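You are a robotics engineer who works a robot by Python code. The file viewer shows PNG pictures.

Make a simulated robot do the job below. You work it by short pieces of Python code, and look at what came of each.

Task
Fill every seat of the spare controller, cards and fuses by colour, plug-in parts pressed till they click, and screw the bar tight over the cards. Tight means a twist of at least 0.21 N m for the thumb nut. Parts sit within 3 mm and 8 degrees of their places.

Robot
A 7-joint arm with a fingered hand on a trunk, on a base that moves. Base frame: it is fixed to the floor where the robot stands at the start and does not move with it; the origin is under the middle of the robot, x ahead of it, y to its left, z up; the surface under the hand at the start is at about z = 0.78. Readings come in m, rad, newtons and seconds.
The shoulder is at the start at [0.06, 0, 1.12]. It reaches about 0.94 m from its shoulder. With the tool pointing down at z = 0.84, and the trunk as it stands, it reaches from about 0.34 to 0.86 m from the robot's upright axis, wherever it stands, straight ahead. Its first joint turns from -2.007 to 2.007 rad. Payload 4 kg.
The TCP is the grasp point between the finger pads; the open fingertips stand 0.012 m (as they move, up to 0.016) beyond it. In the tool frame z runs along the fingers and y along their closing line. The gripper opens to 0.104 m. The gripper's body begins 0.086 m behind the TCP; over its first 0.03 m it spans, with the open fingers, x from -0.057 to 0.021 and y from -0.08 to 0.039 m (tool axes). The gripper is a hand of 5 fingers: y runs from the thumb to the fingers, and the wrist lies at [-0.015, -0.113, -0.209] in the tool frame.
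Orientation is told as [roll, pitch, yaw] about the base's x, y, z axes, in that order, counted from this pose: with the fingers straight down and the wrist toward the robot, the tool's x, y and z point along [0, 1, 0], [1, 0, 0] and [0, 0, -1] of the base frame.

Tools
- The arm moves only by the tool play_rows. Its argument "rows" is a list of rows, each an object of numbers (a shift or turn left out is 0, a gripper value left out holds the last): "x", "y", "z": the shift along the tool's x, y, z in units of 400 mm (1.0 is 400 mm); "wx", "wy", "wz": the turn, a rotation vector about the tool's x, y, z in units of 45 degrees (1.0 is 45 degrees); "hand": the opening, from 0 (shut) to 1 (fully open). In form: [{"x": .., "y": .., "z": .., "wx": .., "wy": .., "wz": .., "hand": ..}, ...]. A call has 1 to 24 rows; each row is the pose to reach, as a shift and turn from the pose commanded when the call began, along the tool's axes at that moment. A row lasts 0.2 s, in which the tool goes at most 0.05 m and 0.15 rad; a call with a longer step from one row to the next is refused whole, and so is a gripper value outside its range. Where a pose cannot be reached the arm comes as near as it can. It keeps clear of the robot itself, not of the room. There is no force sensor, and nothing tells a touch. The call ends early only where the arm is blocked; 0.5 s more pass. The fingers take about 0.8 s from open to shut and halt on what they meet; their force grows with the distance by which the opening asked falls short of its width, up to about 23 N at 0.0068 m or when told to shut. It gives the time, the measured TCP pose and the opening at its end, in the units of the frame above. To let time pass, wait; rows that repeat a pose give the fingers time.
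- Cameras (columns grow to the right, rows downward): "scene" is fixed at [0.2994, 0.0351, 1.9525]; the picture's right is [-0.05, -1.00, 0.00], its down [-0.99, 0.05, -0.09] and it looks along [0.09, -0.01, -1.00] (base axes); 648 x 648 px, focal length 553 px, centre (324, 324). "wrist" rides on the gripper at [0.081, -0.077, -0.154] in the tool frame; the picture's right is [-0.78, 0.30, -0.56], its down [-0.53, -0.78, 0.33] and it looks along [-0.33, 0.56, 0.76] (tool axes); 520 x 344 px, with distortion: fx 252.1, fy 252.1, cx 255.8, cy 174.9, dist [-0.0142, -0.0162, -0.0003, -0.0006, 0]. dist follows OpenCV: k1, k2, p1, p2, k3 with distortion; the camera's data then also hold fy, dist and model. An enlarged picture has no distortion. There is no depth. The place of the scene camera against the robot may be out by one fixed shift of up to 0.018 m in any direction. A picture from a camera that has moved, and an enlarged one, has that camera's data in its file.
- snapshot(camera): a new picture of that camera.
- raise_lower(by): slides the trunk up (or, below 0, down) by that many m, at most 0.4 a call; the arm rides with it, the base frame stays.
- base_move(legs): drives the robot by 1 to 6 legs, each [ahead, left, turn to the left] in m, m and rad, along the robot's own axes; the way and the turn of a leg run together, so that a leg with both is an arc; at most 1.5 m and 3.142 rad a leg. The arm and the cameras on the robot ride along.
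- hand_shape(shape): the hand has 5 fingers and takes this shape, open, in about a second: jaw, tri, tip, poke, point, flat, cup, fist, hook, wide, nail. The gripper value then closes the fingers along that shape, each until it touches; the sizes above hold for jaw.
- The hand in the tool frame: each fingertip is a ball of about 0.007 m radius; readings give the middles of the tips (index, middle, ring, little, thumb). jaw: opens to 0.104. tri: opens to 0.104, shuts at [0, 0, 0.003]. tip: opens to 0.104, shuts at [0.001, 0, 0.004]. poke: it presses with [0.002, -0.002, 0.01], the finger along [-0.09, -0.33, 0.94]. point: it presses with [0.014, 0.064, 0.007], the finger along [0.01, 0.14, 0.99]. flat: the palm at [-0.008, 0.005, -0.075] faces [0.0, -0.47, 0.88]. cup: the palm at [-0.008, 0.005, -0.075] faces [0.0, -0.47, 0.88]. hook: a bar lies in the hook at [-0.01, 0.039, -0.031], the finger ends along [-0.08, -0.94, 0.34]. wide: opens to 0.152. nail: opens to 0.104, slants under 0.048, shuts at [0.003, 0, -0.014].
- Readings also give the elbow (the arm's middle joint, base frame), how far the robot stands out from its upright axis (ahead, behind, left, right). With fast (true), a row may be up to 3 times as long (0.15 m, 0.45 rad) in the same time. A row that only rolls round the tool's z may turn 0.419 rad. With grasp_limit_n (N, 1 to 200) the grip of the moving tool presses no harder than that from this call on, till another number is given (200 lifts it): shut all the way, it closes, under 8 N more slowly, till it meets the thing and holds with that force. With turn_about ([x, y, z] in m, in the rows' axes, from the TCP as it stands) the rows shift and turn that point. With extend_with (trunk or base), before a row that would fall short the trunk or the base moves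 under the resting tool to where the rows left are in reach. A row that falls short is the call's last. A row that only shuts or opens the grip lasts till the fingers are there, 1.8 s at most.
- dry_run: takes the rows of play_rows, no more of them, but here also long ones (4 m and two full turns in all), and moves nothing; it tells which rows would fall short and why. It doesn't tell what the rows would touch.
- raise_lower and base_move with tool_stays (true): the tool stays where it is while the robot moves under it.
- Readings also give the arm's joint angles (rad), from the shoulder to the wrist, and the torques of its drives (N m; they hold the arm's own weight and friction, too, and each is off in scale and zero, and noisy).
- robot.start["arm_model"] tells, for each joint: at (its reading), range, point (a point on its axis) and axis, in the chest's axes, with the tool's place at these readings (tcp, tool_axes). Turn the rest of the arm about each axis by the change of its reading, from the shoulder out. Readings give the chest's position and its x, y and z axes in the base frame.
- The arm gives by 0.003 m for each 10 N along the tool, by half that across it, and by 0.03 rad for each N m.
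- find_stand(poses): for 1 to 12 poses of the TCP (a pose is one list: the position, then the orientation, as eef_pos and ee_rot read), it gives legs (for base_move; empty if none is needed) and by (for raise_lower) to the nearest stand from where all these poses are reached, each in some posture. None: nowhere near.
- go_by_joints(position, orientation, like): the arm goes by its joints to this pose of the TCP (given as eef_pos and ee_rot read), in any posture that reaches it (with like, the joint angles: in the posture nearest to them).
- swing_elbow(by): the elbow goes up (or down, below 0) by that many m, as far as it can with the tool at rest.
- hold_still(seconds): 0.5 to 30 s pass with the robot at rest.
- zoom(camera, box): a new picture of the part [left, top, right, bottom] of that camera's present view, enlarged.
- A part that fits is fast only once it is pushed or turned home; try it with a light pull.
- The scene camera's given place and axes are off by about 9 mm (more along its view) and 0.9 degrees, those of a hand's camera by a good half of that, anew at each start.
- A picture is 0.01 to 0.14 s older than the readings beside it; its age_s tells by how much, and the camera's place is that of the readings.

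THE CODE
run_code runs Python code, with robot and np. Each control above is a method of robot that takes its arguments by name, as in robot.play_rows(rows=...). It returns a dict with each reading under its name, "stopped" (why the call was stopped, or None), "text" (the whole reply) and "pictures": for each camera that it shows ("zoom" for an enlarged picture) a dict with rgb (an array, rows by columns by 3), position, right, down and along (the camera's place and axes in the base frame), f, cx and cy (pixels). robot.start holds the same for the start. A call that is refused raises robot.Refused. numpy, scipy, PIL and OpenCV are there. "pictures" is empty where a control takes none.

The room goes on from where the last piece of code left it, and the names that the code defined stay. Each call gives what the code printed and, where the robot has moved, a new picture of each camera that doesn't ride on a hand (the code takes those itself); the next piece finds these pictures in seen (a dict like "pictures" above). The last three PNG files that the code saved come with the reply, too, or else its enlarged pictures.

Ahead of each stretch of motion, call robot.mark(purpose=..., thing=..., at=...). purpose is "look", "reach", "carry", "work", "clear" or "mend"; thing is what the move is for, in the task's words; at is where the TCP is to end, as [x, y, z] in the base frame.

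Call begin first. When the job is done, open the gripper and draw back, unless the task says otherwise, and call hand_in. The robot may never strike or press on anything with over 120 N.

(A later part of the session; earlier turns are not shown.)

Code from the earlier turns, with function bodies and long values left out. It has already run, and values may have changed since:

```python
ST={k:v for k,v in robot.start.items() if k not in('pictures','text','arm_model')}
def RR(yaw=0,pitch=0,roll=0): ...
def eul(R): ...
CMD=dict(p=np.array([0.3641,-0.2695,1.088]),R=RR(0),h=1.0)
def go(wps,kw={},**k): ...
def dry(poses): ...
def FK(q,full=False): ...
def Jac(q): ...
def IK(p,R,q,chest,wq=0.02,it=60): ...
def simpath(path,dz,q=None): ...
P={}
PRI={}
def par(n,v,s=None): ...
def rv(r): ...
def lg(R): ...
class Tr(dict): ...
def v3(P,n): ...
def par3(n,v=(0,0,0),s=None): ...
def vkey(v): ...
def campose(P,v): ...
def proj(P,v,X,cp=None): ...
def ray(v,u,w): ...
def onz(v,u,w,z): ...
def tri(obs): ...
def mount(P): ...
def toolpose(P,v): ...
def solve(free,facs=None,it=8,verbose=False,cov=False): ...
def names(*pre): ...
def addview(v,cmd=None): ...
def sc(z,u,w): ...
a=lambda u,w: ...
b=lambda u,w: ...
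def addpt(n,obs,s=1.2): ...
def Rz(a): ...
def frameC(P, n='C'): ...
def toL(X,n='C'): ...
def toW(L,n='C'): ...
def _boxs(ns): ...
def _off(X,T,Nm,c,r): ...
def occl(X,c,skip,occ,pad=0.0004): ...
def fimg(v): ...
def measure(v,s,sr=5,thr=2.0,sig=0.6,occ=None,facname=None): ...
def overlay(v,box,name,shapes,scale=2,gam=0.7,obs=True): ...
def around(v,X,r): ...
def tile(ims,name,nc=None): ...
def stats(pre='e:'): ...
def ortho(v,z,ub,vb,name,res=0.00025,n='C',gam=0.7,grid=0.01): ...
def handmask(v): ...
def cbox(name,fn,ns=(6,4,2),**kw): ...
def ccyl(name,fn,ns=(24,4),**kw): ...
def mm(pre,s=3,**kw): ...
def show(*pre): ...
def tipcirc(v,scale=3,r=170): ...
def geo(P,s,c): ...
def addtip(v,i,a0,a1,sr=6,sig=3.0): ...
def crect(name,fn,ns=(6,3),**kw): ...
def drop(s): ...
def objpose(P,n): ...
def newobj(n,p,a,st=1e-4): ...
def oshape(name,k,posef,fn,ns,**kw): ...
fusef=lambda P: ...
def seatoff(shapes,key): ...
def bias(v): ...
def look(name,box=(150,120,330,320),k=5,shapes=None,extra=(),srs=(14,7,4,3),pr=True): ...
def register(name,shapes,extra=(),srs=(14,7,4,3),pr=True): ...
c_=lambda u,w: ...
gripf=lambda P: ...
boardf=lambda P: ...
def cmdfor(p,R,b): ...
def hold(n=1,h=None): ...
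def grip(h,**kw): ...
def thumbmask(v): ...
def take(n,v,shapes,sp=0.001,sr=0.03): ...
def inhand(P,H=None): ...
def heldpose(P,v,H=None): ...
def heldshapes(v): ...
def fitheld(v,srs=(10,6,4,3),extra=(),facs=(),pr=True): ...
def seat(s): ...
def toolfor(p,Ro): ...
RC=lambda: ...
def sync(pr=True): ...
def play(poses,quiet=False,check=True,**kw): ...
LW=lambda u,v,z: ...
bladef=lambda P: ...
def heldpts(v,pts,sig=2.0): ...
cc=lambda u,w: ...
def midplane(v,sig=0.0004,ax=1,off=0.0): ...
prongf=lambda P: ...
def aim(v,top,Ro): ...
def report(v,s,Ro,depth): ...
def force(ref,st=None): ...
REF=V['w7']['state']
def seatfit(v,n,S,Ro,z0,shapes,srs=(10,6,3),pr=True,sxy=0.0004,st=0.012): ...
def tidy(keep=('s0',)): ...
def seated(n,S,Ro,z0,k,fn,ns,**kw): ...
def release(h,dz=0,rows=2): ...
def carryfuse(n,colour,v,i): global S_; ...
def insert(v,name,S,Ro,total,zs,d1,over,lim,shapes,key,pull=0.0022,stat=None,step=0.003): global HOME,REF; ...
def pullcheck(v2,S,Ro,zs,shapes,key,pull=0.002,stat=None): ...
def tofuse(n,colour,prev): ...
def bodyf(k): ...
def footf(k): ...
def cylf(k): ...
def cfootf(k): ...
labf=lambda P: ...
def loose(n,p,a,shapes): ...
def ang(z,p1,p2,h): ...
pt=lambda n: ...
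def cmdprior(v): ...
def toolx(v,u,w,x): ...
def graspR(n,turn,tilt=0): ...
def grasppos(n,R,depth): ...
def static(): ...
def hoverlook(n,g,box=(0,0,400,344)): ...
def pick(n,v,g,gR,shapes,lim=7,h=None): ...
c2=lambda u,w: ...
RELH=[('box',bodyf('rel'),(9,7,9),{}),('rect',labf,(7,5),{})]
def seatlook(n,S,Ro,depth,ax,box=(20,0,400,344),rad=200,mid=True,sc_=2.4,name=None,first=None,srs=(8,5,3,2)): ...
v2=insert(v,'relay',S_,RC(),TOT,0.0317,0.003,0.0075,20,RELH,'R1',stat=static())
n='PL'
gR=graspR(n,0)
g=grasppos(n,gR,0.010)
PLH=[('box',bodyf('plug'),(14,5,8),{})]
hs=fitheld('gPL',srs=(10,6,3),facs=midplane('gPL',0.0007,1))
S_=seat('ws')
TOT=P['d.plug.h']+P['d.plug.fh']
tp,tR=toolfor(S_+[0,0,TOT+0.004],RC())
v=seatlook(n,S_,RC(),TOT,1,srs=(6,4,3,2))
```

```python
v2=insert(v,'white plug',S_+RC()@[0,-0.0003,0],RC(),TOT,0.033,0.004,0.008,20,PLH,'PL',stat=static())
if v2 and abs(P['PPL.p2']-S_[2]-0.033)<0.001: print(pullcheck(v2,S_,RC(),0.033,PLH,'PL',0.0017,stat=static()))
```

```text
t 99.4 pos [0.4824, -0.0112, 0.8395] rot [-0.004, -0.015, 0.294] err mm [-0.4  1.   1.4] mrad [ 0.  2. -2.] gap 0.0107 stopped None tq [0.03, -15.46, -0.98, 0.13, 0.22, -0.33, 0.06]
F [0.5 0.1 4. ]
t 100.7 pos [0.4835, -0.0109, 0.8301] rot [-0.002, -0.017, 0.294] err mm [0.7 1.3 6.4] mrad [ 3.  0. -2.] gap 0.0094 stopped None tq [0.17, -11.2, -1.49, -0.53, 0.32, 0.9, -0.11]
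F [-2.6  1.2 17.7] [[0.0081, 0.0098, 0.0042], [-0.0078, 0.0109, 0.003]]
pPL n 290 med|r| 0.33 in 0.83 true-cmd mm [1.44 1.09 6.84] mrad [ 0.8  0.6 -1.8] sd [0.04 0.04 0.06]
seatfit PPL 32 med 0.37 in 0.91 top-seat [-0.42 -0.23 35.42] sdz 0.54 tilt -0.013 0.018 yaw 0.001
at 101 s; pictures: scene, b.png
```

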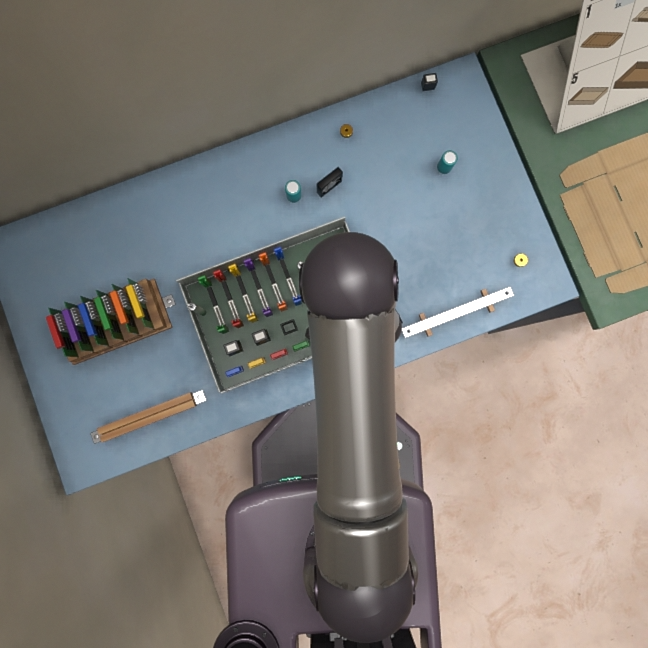

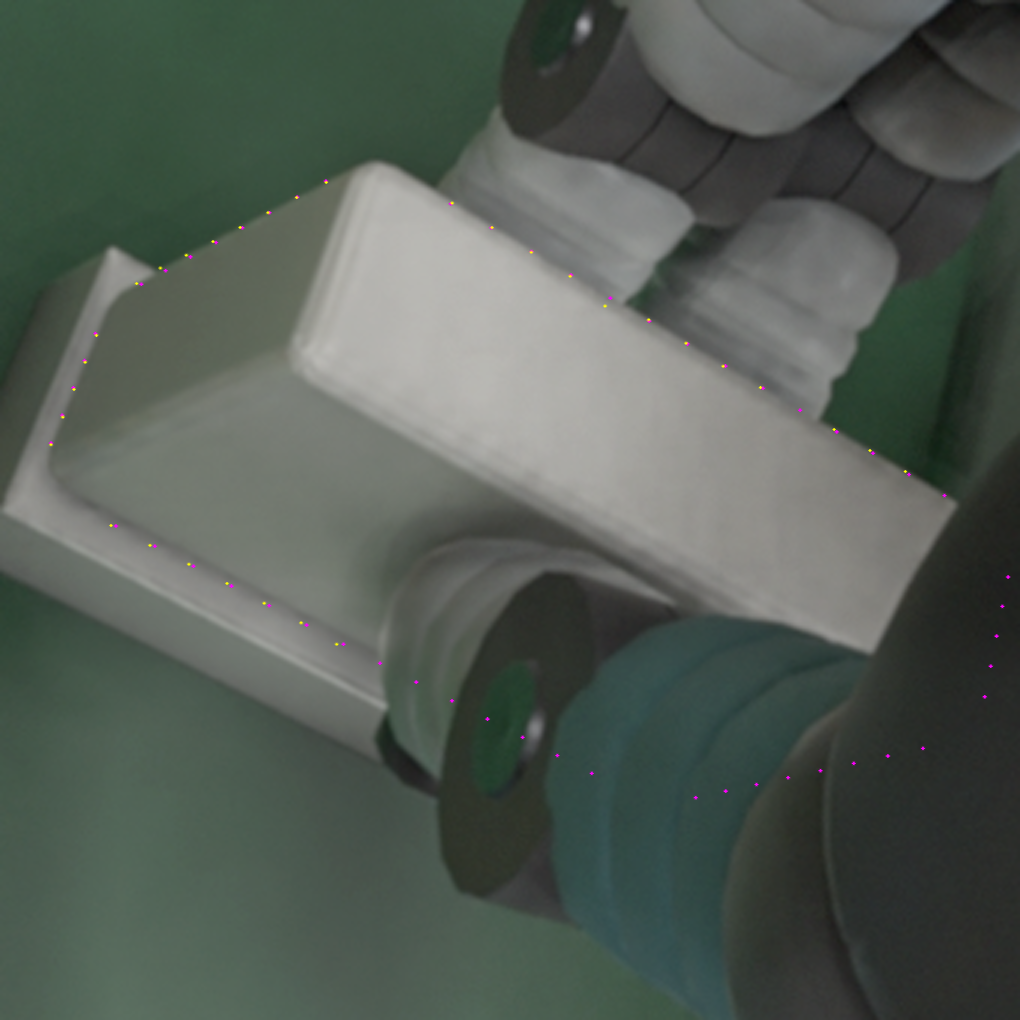

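```python
PLS=[('box',bodyf('plug'),(14,5,8),dict(keep=lambda X,T,c:~((X[:,2]<-0.99)&(np.abs(X[:,1])>0.99))))]
hs=seatfit(v2,'PPL',S_,RC(),0.033,PLS,srs=(5,3,2),sxy=0.0003,st=0.006)
overlay(v2,around(v2,S_+[0,0,0.012],200),'b.png',hs+['wo'],2.5,0.7,obs=False)
print(toolpose(P,v2)[0][2]-S_[2])
```

```text
seatfit PPL 25 med 0.13 in 0.96 top-seat [ 0.09 -0.06 34.45] sdz 0.43 tilt -0.003 0.001 yaw 0.004
0.025599522306570588
at 101 s; pictures: b.png
```

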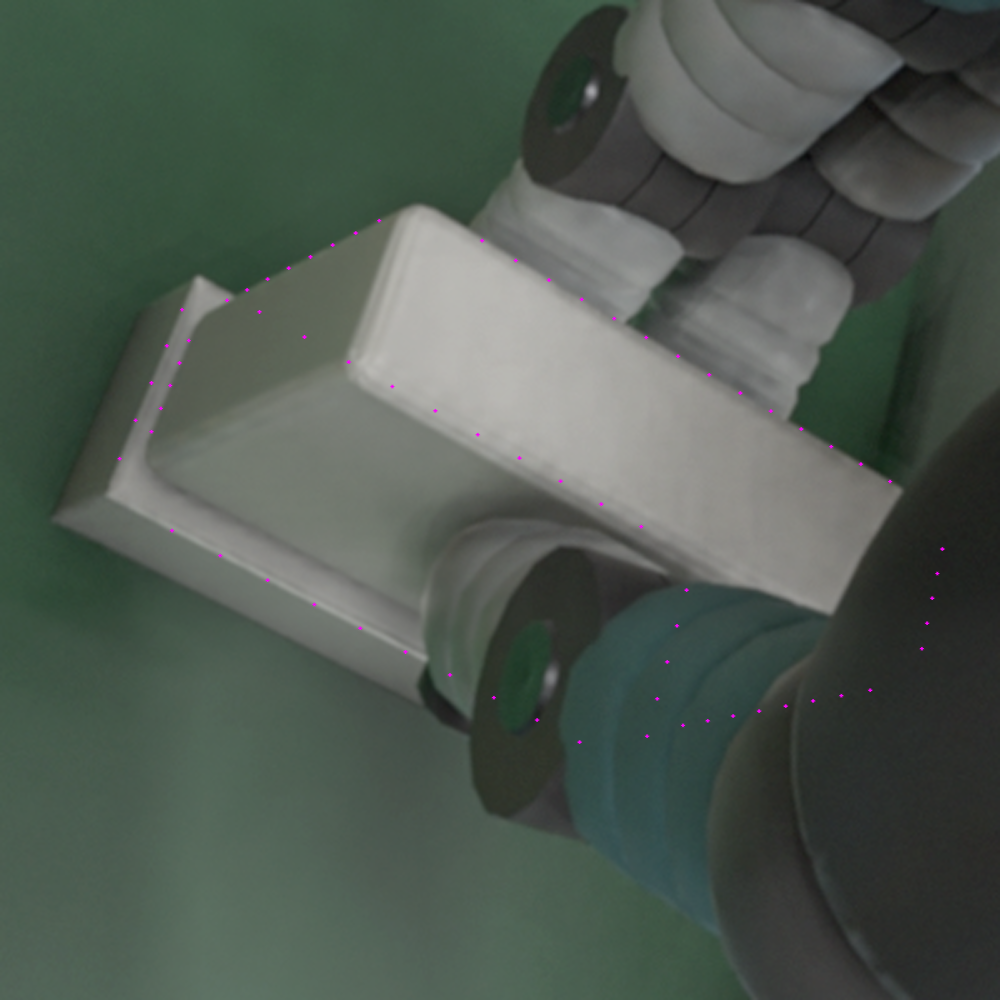

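```python
play([(CMD['p']-[0,0,0.003],CMD['R'],0)],grasp_limit_n=23);print(force(REF),ST['fingertips'])
v3_='pPL2';look(v3_,(40,20,330,320),4,static());hs=seatfit(v3_,'PPL',S_,RC(),0.0344,PLS,srs=(5,3,2),sxy=0.0003,st=0.006)
tile([overlay(x,around(x,S_+RC()@[-0.018,0,0.005],90),None,[],3.3,0.7) for x in(v2,v3_)],'b.png')
```

```text
t 101.2 pos [0.4837, -0.0116, 0.8289] rot [-0.006, -0.022, 0.295] err mm [0.9 0.6 8.2] mrad [ 0. -6. -1.] gap 0.0095 stopped None tq [1.16, -8.19, -1.31, 0.1, 0.07, 1.54, -0.27]
[-2.2541  1.4914 23.4692 -0.0046  0.1498 -0.054 ] [[0.0093, 0.0098, 0.0042], [-0.0078, 0.0109, 0.003], [-0.0253, -0.0049, -0.0661], [-0.037, -0.0061, -0.0718], [0.0002, -0.0122, 0.0018]]
pPL2 n 288 med|r| 0.34 in 0.81 true-cmd mm [1.55 0.94 9.16] mrad [ 1.6 -2.5 -2.3] sd [0.04 0.04 0.06]
seatfit PPL 24 med 0.11 in 0.96 top-seat [ 0.06 -0.04 34.42] sdz 0.43 tilt -0.004 0.001 yaw 0.004
at 101 s; pictures: scene, b.png
```

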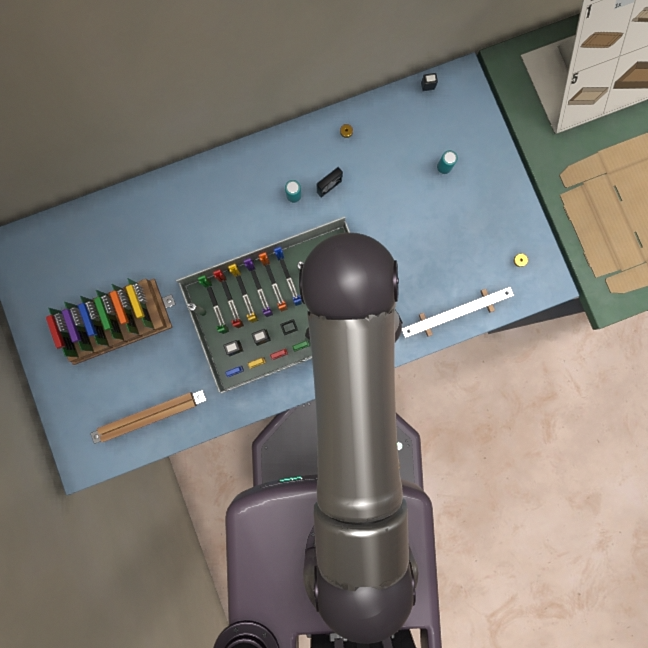

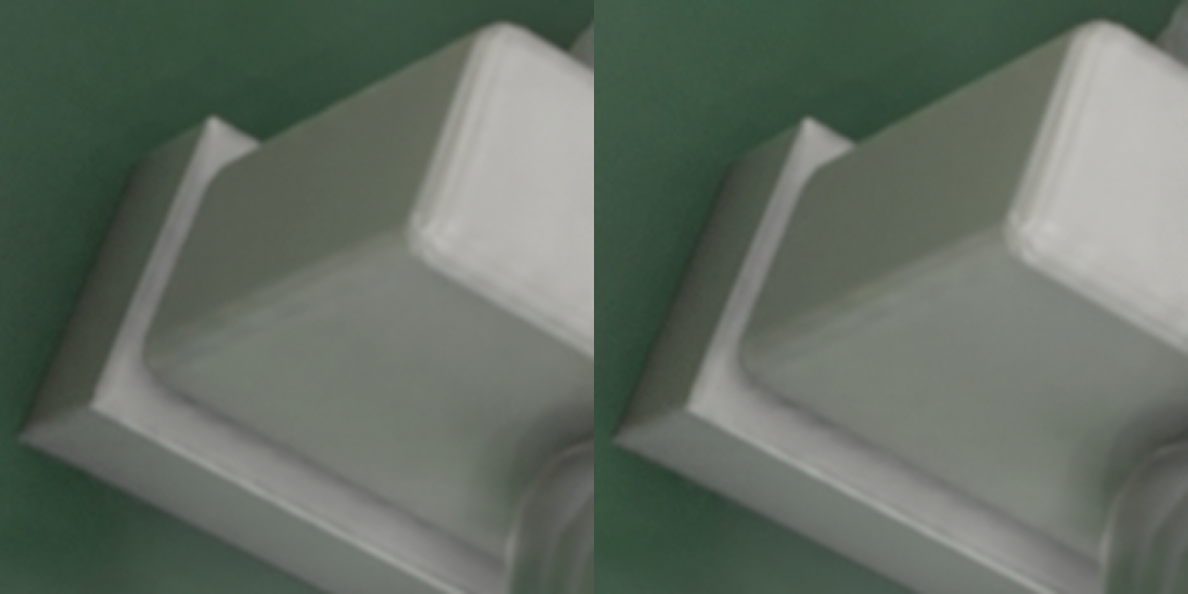

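```python
print(pullcheck(v3_,S_,RC(),0.0344,PLS,'PL',0.002,stat=static()))
hs=seatfit('qPL','PPL',S_,RC(),0.0344,PLS,srs=(5,3,2),sxy=0.0003,st=0.006)
tile([overlay(x,around(x,S_+RC()@[-0.018,0,0.005],90),None,[],3.3,0.7) for x in(v3_,'qPL')],'c.png')
```

```text
t 102.0 pos [0.4841, -0.012, 0.8316] rot [-0.003, -0.012, 0.294] err mm [ 1.3  0.2 -1.5] mrad [ 0.  5. -2.] gap 0.0082 stopped None tq [0.31, -17.46, -1.7, 0.68, 0.17, -0.62, -0.02]
pull F [ 2.9  1.1 -3. ]
qPL n 150 med|r| 0.26 in 0.90 true-cmd mm [ 1.17  0.9  -1.67] mrad [-0.6  4.6 -2.5] sd [0.12 0.09 0.11]
seatfit PPL 25 med 0.14 in 1.00 top-seat [ 0.12 -0.1  34.27] sdz 0.58 tilt -0.003 0.0 yaw 0.005
(np.float64(0.034273139899254845), array([ 2.8652,  1.1238, -2.9895,  0.061 ,  0.1148, -0.0093]))
seatfit PPL 25 med 0.15 in 1.00 top-seat [ 0.13 -0.09 34.26] sdz 0.44 tilt -0.002 -0.0 yaw 0.005
at 102 s; pictures: scene, c.png
```

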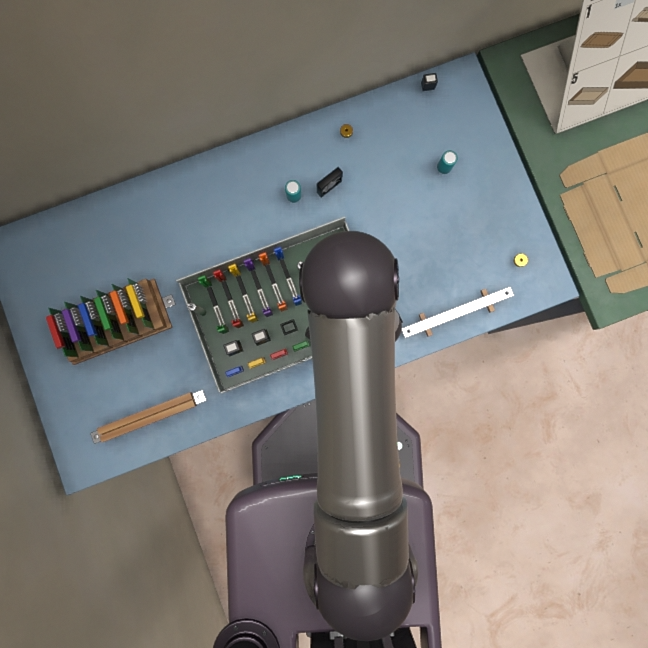

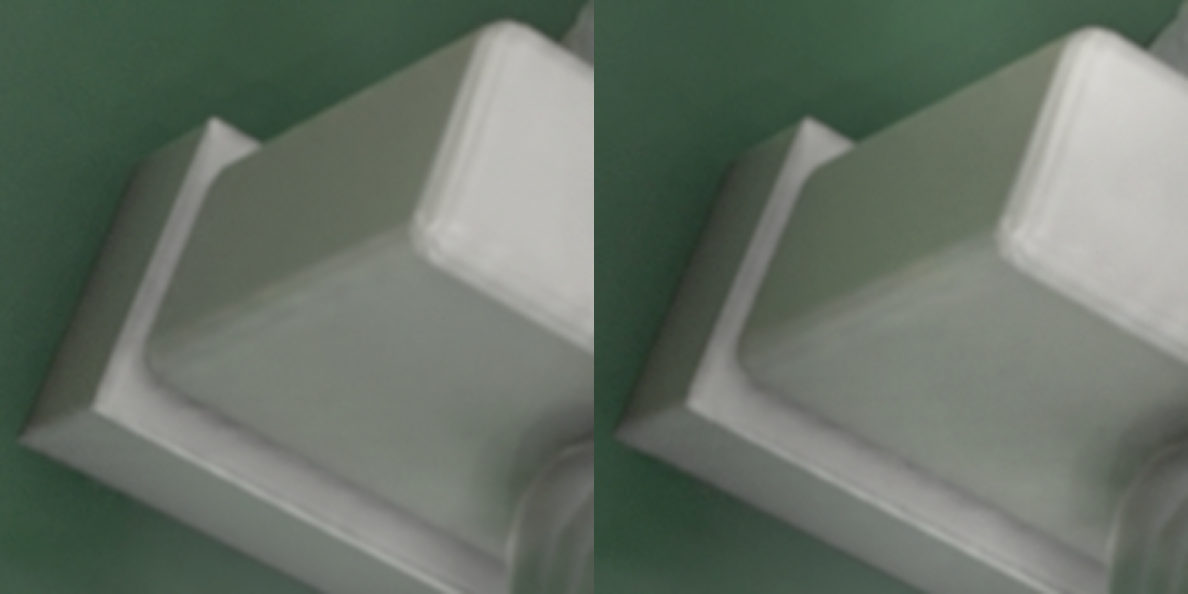

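```python
seated('XPL',S_,RC(),0.034,'box',bodyf('plug'),(4,2,2))
n='FN';gR=graspR(n,0);g=grasppos(n,gR,0.010)
robot.mark(purpose='clear',thing='white plug',at=(CMD['p']+[0,0,0.03]).tolist())
play(release(0.25,-0.0012,2))
robot.mark(purpose='reach',thing='fan',at=g.tolist())
go([(CMD['p']+[0,0,0.022],None,0.25,0.03),(LW(152,0,0.888),None,0.27),(g+[0,0,0.055],gR,0.3),(g+[0,0,0.025],gR,0.3,0.02)],rad=0.03)
v=hoverlook(n,g);print(ST['joint angles'])
```

```text
t 102.9 pos [0.4829, -0.0134, 0.83] rot [-0.005, -0.012, 0.294] err mm [ 0.1 -1.2 -1.9] mrad [-2.  4. -2.] gap 0.0254 stopped None tq [0.41, -17.8, -1.27, -0.37, 0.14, -0.91, 0.06]
t 105.2 pos [0.7003, -0.0005, 0.8562] rot [0.0, 0.002, 0.634] err mm [ 0.8 -1.  -0.7] mrad [-1.  2.  3.] gap 0.0319 stopped None tq [0.42, -23.05, 0.18, -5.09, 0.47, -0.21, 0.09]
aFN n 121 med|r| 0.37 in 0.79 true-cmd mm [ 0.35 -0.06  0.44] mrad [ 0.7 -5.2  4.1] sd [0.12 0.19 0.06]
tool-grasp [ 0.35 -0.06 25.44]
[0.072, 1.388, -0.129, 1.089, -1.778, -0.534, 1.264]
at 105 s; pictures: scene, a.png
```

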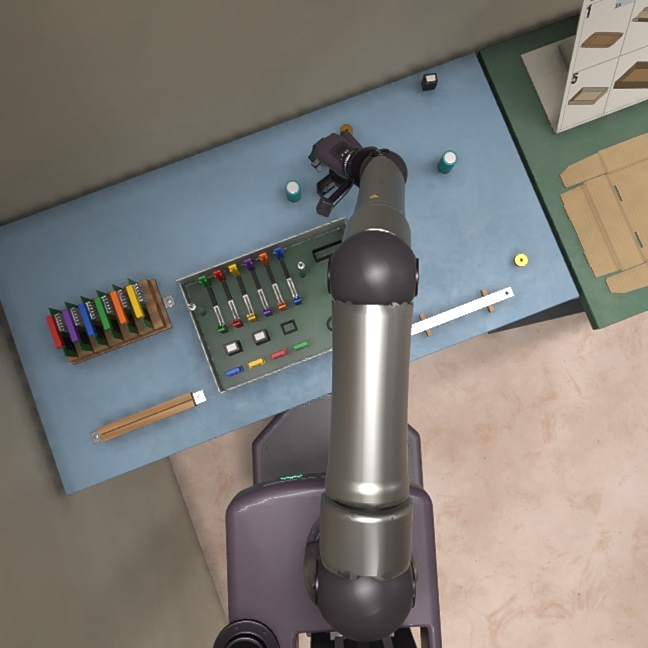

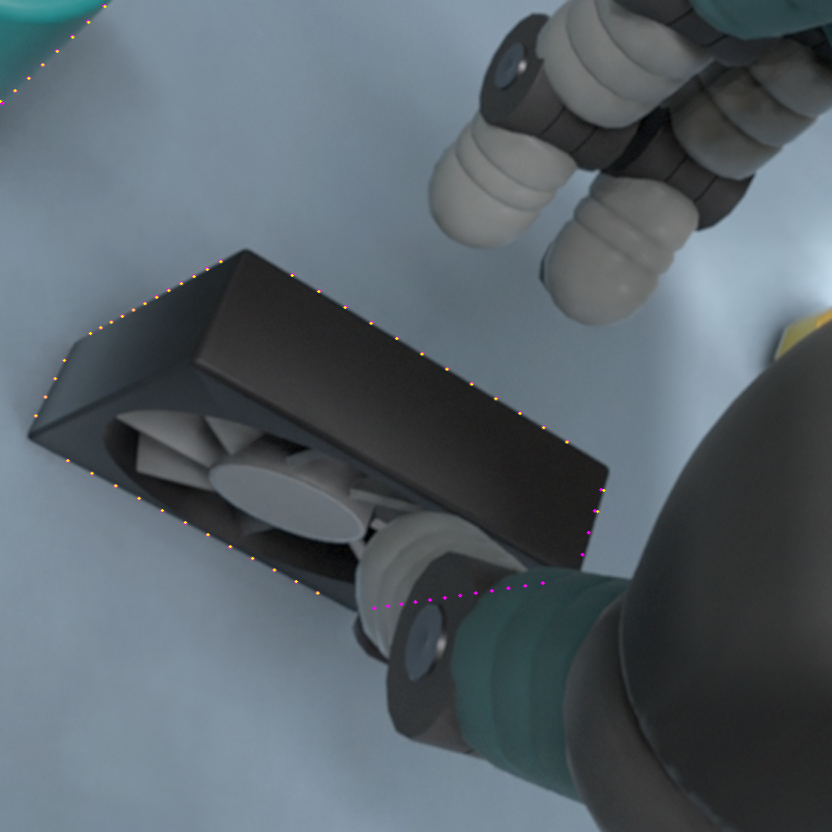

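```python
FNH=[('box',bodyf('fan'),(14,6,14),{})]
r=pick(n,v,g,gR,FNH,8)
look('gFN',(170,140,330,300),4);hs=fitheld('gFN',srs=(10,6,3),facs=midplane('gFN',0.0007,1));overlay('gFN',[0,0,640,640],'a.png',hs,1.5,0.6)
assert r['finger_gap']>0.0115
S_=seat('ns');TOT=P['d.fan.h']
tp,tR=toolfor(S_+[0,0,TOT+0.004],RC());print(tp,eul(tR))
robot.mark(purpose='carry',thing='fan',at=(tp-[0,0,0.024]).tolist())
go([(CMD['p']+[0,0,0.025],None,0,0.025),(CMD['p']+[-0.01,0.0,0.09],None,0),(np.r_[tp[:2],0.92],tR,0),(tp+[0,0,0.012],tR,0),(tp,tR,0,0.012)],rad=0.022)
v=seatlook(n,S_,RC(),TOT,1,srs=(5,3,2),rad=230,sc_=2.1)
```

```text
t 106.2 pos [0.7007, 0.0009, 0.8316] rot [-0.001, 0.004, 0.626] err mm [1.6 0.3 0.1] mrad [-2. -3. -1.] gap 0.0319 stopped None tq [0.13, -22.74, -0.09, -5.43, 0.51, -0.2, 0.04]
t 107.6 pos [0.7006, 0.0005, 0.8321] rot [0.005, 0.01, 0.627] err mm [ 1.5 -0.1  0.6] mrad [-1.  6.  0.] gap 0.0087 stopped None tq [-0.58, -23.52, -0.63, -5.09, 0.34, -0.27, 0.12]
tips [0.0088, 0.009, 0.0053] [-0.0097, 0.0106, 0.0049] [-0.0004, -0.0163, 0.0032]
held n 25 med|r| 0.38 in 0.68 p [-2.25 -2.13 -8.41] r [-30.  45. -16.] sd [0.37 0.53 0.94] [4. 4. 4.]
Traceback (most recent call last):
  File "code66", line 5, in <module>
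    assert r['finger_gap']>0.0115
           ^^^^^^^^^^^^^^^^^^^^^^
AssertionError
at 108 s; pictures: scene, a.png
```

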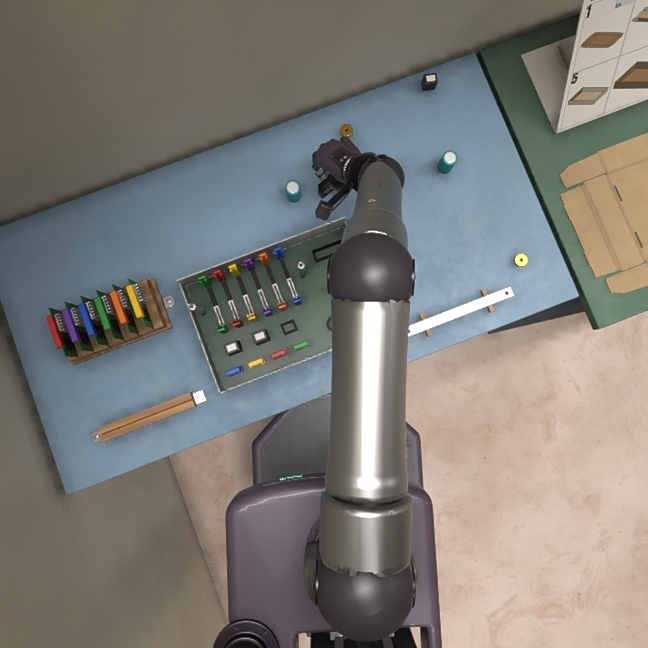

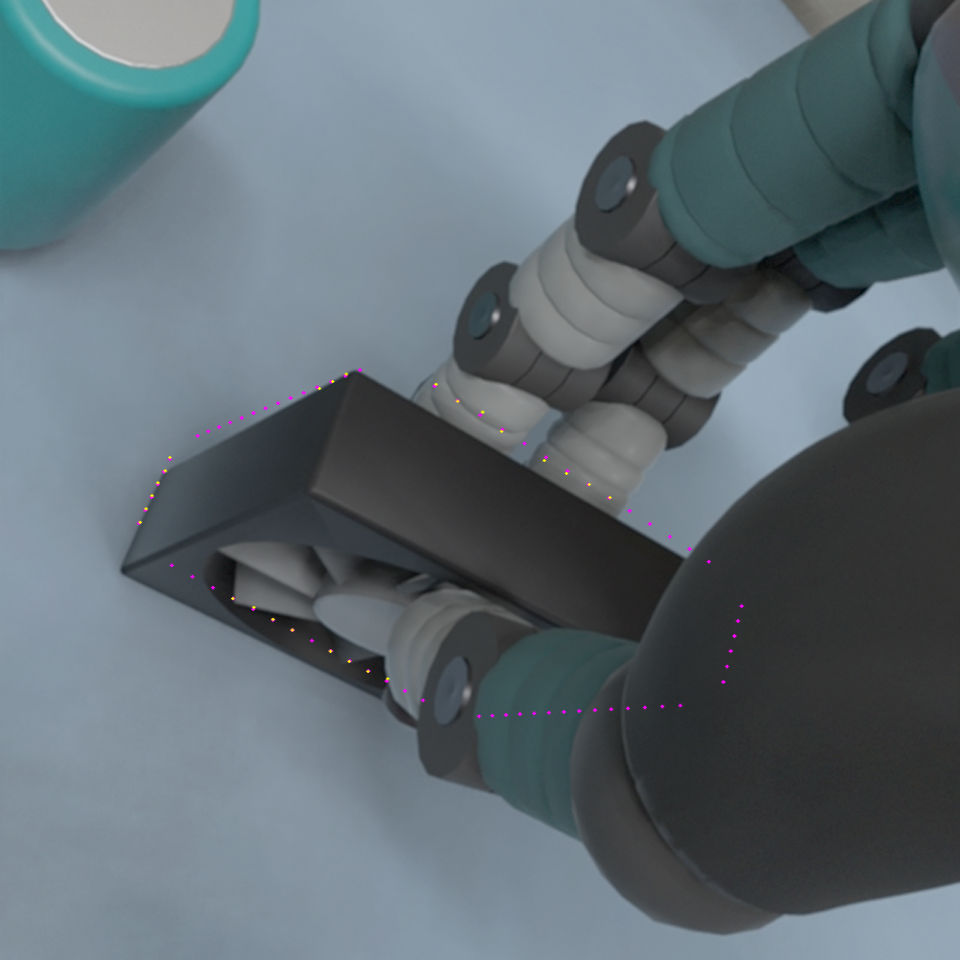

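```python
l,w_,h=P['d.fan.l']/2-0.0003,P['d.fan.w']/2-0.0003,P['d.fan.h']-0.0003
P['FNh.p1']=-0.003;PRI['FNh.p1']=(-0.003,0.001);P['FNh.p2']=PRI['FNh.p2'][0];P['FNh.p0']=0
c2=lambda u,w:(u/1.5,w/1.5)
heldpts('gFN',[([-l,w_,-.0003],*c2(356,372)),([-l,-w_,-.0003],*c2(314,493)),([-l,w_,-h],*c2(167,470)),([-l,-w_,-h],*c2(124,571))],1.0)
hs=fitheld('gFN',srs=(6,3,2),facs=midplane('gFN',0.0007,1));overlay('gFN',[0,0,640,640],'a.png',hs,1.5,0.6)
S_=seat('ns');TOT=P['d.fan.h']
tp,tR=toolfor(S_+[0,0,TOT+0.004],RC());print(tp,eul(tR))
robot.mark(purpose='carry',thing='fan',at=(tp-[0,0,0.024]).tolist())
go([(CMD['p']+[0,0,0.025],None,0,0.025),(CMD['p']+[-0.01,0.0,0.09],None,0),(np.r_[tp[:2],0.92],tR,0),(tp+[0,0,0.012],tR,0),(tp,tR,0,0.012)],rad=0.022)
v=seatlook(n,S_,RC(),TOT,1,srs=(8,5,3,2),rad=230,sc_=2.1)
```

```text
pts [ 0.8 -0.4 -0.8  0.3 -0.2  0.3  0.2 -0.2] [-0.96 -2.48 -6.08] [ -9.  -3. -57.]
held n 45 med|r| 0.06 in 1.00 p [-0.63 -3.04 -6.12] r [  1.  -2. -36.] sd [0.28 0.43 0.8 ] [4. 2. 2.]
[0.5582 0.0104 0.8698] [ 0.0024 -0.0013  0.2844]
t 110.0 pos [0.5591, 0.0101, 0.8702] rot [0.002, 0.001, 0.283] err mm [ 0.9 -0.3  0.4] mrad [-1.  2. -1.] gap 0.009 stopped None tq [-0.56, -18.51, -1.25, -2.92, 0.28, -0.91, 0.09]
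hFN n 263 med|r| 0.43 in 0.83 true-cmd mm [-0.11 -0.6  -0.16] mrad [ 0.3  1.  -2.2] sd [0.05 0.04 0.05]
held n 44 med|r| 0.09 in 0.98 p [ 0.02 -2.93 -6.82] r [ 12. -34. -66.] sd [0.28 0.44 0.82] [4. 2. 2.]
top-seat [-0.12 -0.15 62.1 ] rot(u,v,z) mrad [-12. -31.  28.] foot [ 1.67 -0.83  4.58]
[[0.0088, 0.009, 0.0041], [-0.0084, 0.0109, 0.0043], [-0.0249, -0.0036, -0.0659], [-0.0369, -0.0047, -0.0698], [-0.0004, -0.0163, 0.0032]]
at 110 s; pictures: scene, a.png, b.png
```

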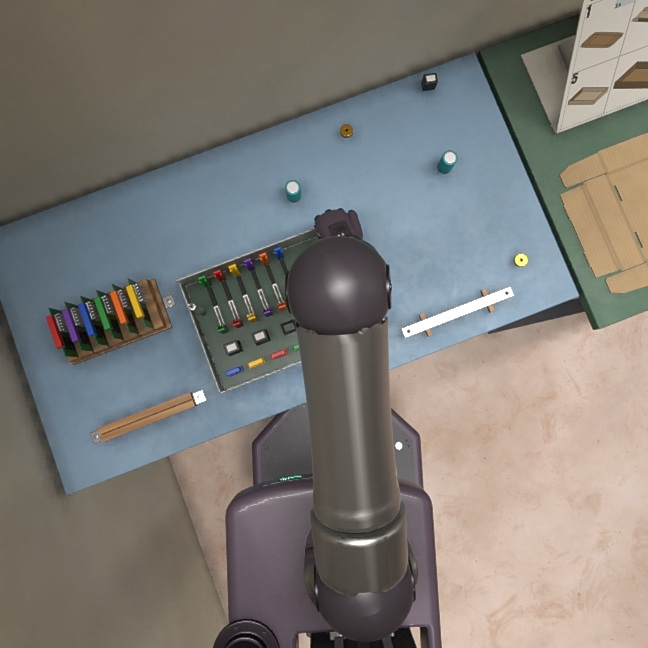

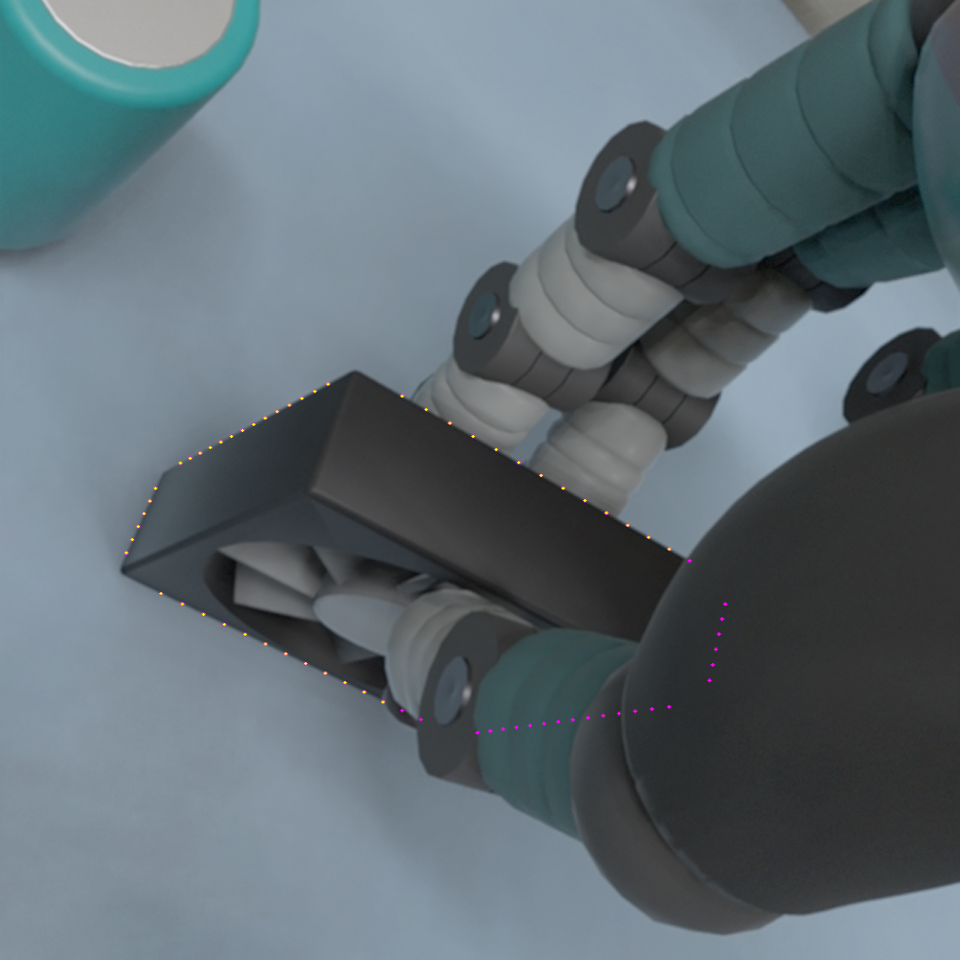

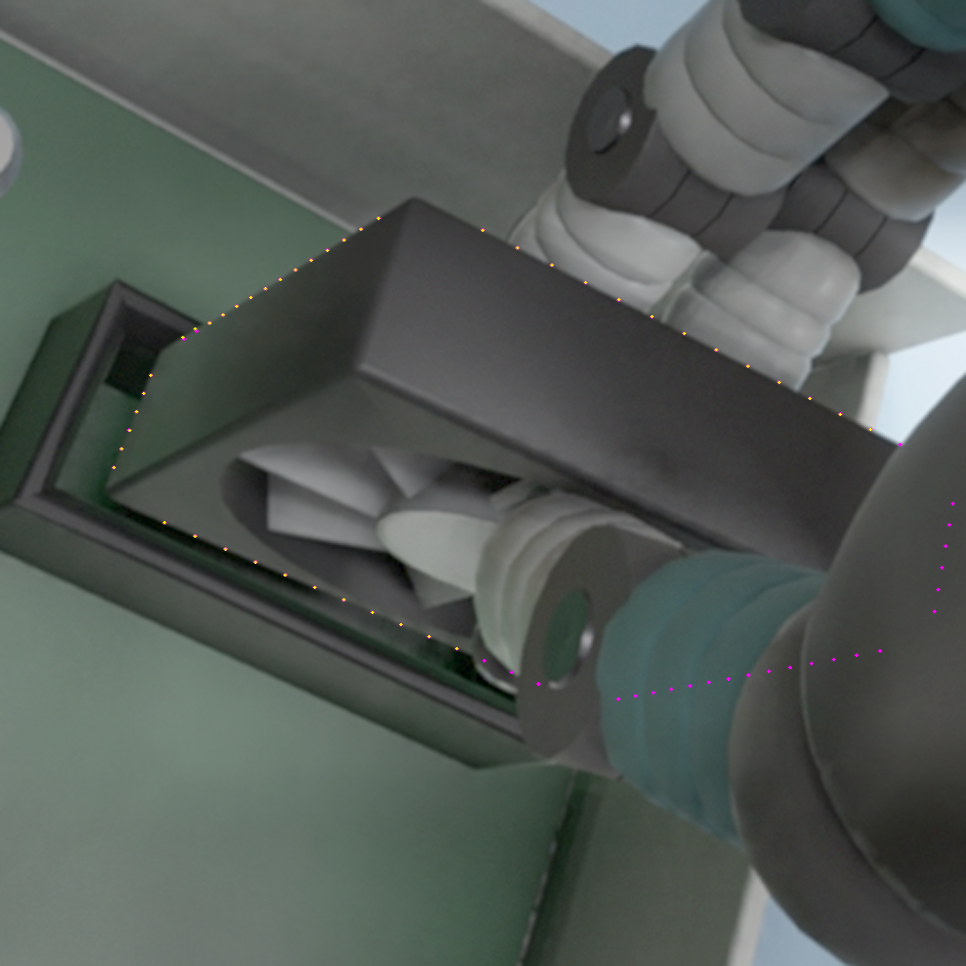

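```python
FNS=[('box',bodyf('fan'),(14,6,14),dict(keep=lambda X,T,c:X[:,2]>-0.25))]
v2=insert(v,'fan',S_+RC()@[0,-0.0003,0],RC(),TOT,0.0376,0.012,0.008,21,FNS,'FN',stat=static(),step=0.0035)
if v2: print(toolpose(P,v2)[0][2]-S_[2])
```

```text
t 111.2 pos [0.5591, 0.0096, 0.8534] rot [0.036, -0.007, 0.256] err mm [ 0.9 -0.8  0.1] mrad [1. 5. 0.] gap 0.0084 stopped None tq [-0.44, -19.04, -0.75, -2.65, 0.31, -0.98, 0.04]
F [ 0.6 -0.3 -1.2]
t 112.4 pos [0.5597, 0.0095, 0.8444] rot [0.035, -0.015, 0.256] err mm [ 1.5 -0.9  7.1] mrad [ 2. -3.  0.] gap 0.0073 stopped None tq [0.88, -12.76, -0.99, -1.92, 0.08, 0.43, -0.09]
F [-2.   0.8 13.5] [[0.0089, 0.0077, 0.0037], [-0.0083, 0.0097, 0.0039]]
pFN n 196 med|r| 0.72 in 0.65 true-cmd mm [1.13 0.56 7.59] mrad [-9.  -1.6 -2.4] sd [0.06 0.09 0.07]
seatfit PFN 21 med 0.16 in 0.95 top-seat [-0.78  0.58 39.03] sdz 0.65 tilt -0.003 -0.002 yaw -0.001
0.03056551071976965
at 112 s; pictures: scene, b.png
```

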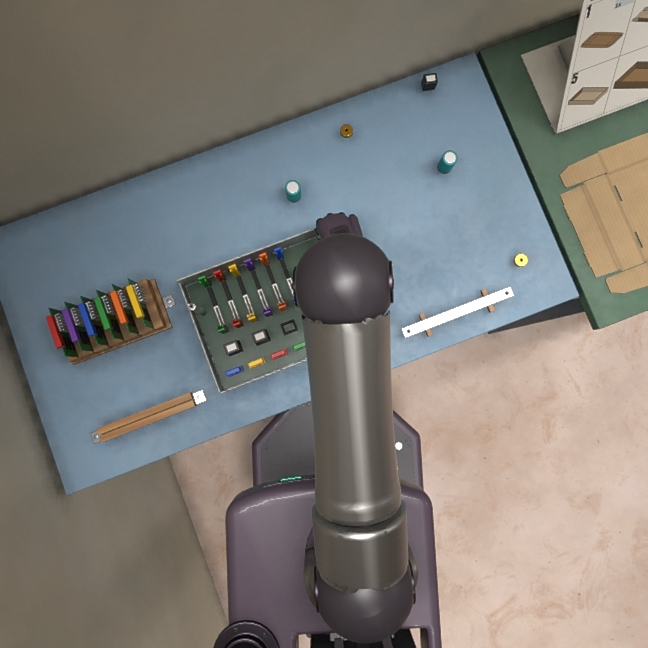

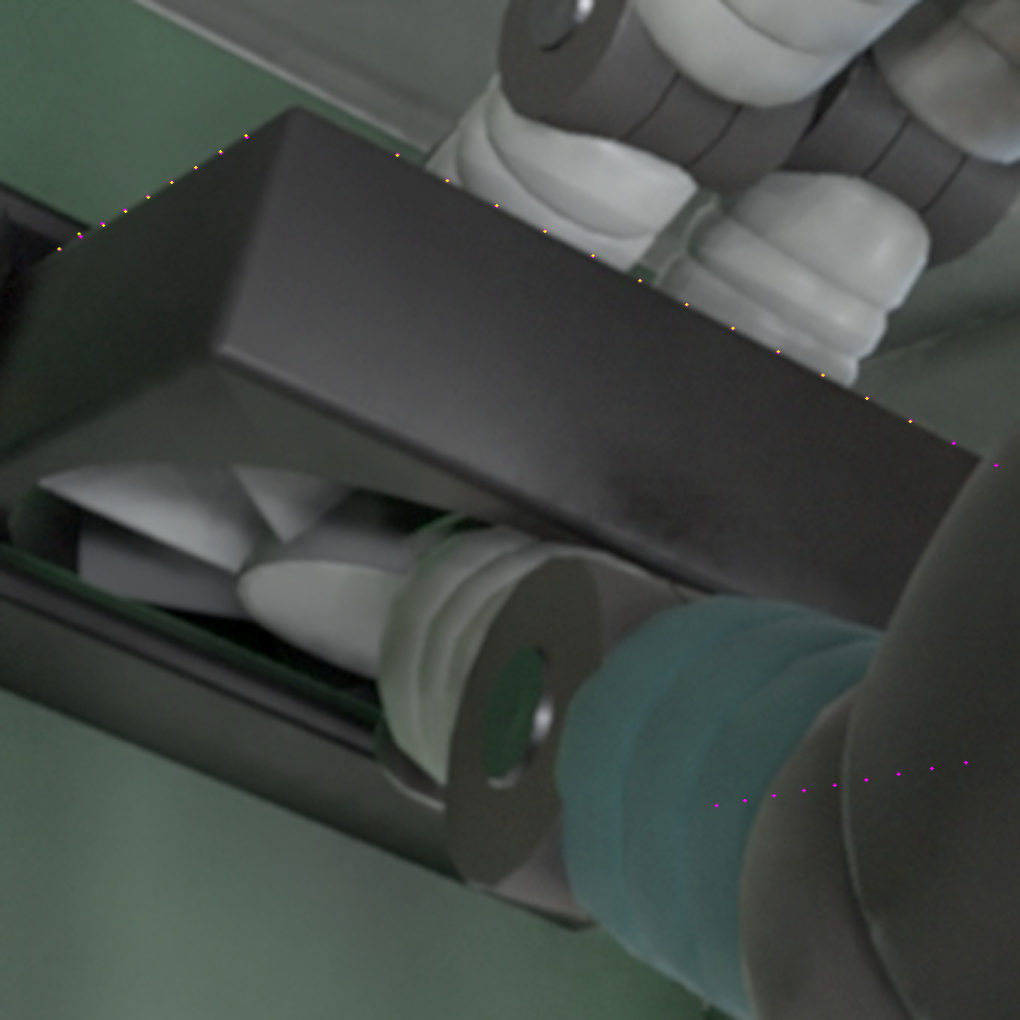

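```python
play([(CMD['p']-[0,0,0.003],CMD['R'],0)]);print(force(REF),ST['fingertips'])
v3_='pFN2';look(v3_,(20,0,400,344),4,static());hs=seatfit(v3_,'PFN',S_,RC(),0.038,FNS,srs=(8,3,2),sxy=0.0003,st=0.006);print(toolpose(P,v3_)[0][2]-S_[2])
print(pullcheck(v3_,S_,RC(),0.038,FNS,'FN',0.0025,stat=static()));print(toolpose(P,'qFN')[0][2]-S_[2])
tile([overlay(x,around(x,S_+RC()@[-0.022,0,0.015],140),None,[],1.6,0.5) for x in(v2,v3_,'qFN')],'c.png')
```

```text
t 112.8 pos [0.5596, 0.0097, 0.8439] rot [0.035, -0.017, 0.256] err mm [ 1.4 -0.7  9.6] mrad [ 2. -5.  0.] gap 0.0074 stopped None tq [0.31, -9.48, -0.96, -1.13, 0.07, 0.96, -0.19]
[-3.4258  0.3826 20.9519 -0.0008  0.0478 -0.0293] [[0.0089, 0.0077, 0.0037], [-0.01, 0.0106, 0.0045], [-0.0255, -0.0035, -0.0663], [-0.0369, -0.0047, -0.0698], [-0.0004, -0.0163, 0.0032]]
pFN2 n 255 med|r| 0.44 in 0.85 true-cmd mm [1.18 0.19 9.42] mrad [ 3.1 -4.4  0.5] sd [0.04 0.03 0.04]
seatfit PFN 21 med 0.16 in 0.90 top-seat [-0.21  0.15 38.22] sdz 0.49 tilt 0.0 -0.0 yaw -0.0
0.029394217140541135
t 113.7 pos [0.5572, 0.0099, 0.8471] rot [0.035, -0.01, 0.256] err mm [-1.  -0.5 -0.5] mrad [1. 2. 0.] gap 0.0073 stopped None tq [-0.32, -19.34, -1.4, -2.09, 0.28, -0.87, 0.01]
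pull F [ 2.2  0.6 -3.3]
qFN n 170 med|r| 0.45 in 0.84 true-cmd mm [ 0.06 -0.34 -0.37] mrad [ 1.4  2.  -0.1] sd [0.04 0.04 0.07]
seatfit PFN 22 med 0.14 in 0.95 top-seat [ 0.37 -0.26 38.68] sdz 0.66 tilt 0.004 -0.0 yaw 0.003
(np.float64(0.03867758221646389), array([ 2.1689,  0.563 , -3.2999,  0.0583,  0.0337, -0.0236]))
0.03282777920569502
at 114 s; pictures: scene, c.png
```

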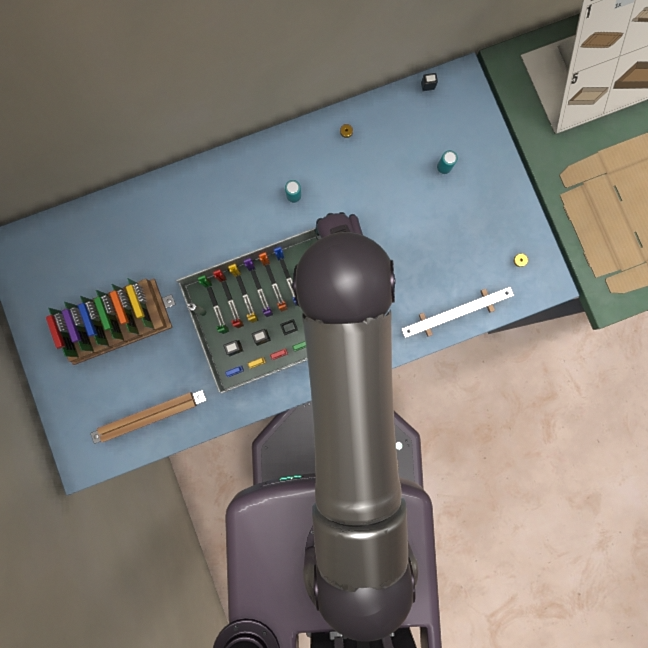

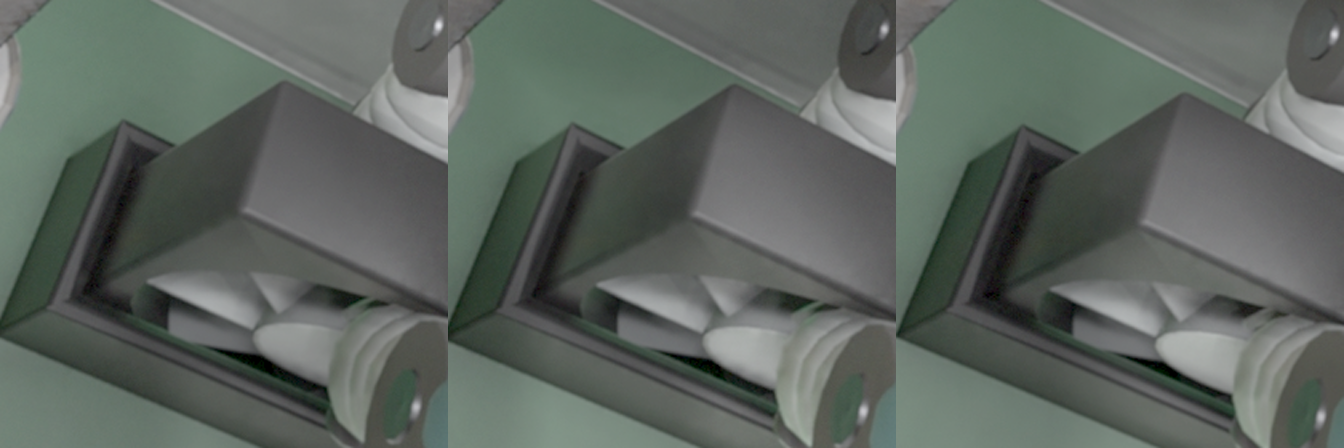

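```python
play([(CMD['p']+[0,0,0.002],CMD['R'],0)]);print(force(REF),ST['fingertips'])
v4='qFN2';look(v4,(20,0,400,344),4,static());hs=seatfit(v4,'PFN',S_,RC(),0.038,FNS,srs=(8,3,2),sxy=0.0003,st=0.006);print(toolpose(P,v4)[0][2]-S_[2])
tile([overlay(x,around(x,S_+RC()@[-0.022,0,0.015],140),None,[],1.6,0.5) for x in(v3_,'qFN',v4)],'c.png')
```

```text
t 114.3 pos [0.5586, 0.0096, 0.8491] rot [0.035, -0.008, 0.256] err mm [ 0.4 -0.8 -0.5] mrad [0. 4. 0.] gap 0.0073 stopped None tq [0.82, -19.6, -0.92, -2.71, 0.13, -0.72, 0.07]
[ 2.0544  0.7799 -3.1127  0.0168 -0.0815 -0.028 ] [[0.0098, 0.0086, 0.0041], [-0.01, 0.0106, 0.0045], [-0.0255, -0.0035, -0.0663], [-0.0369, -0.0047, -0.0698], [-0.0004, -0.0163, 0.0032]]
qFN2 n 255 med|r| 0.42 in 0.87 true-cmd mm [ 0.61 -0.73 -0.18] mrad [1.3 2.2 0.2] sd [0.04 0.03 0.04]
seatfit PFN 21 med 0.14 in 0.95 top-seat [ 0.53 -0.36 41.98] sdz 0.50 tilt -0.001 0.001 yaw -0.005
0.03500999960699791
at 114 s; pictures: scene, c.png
```

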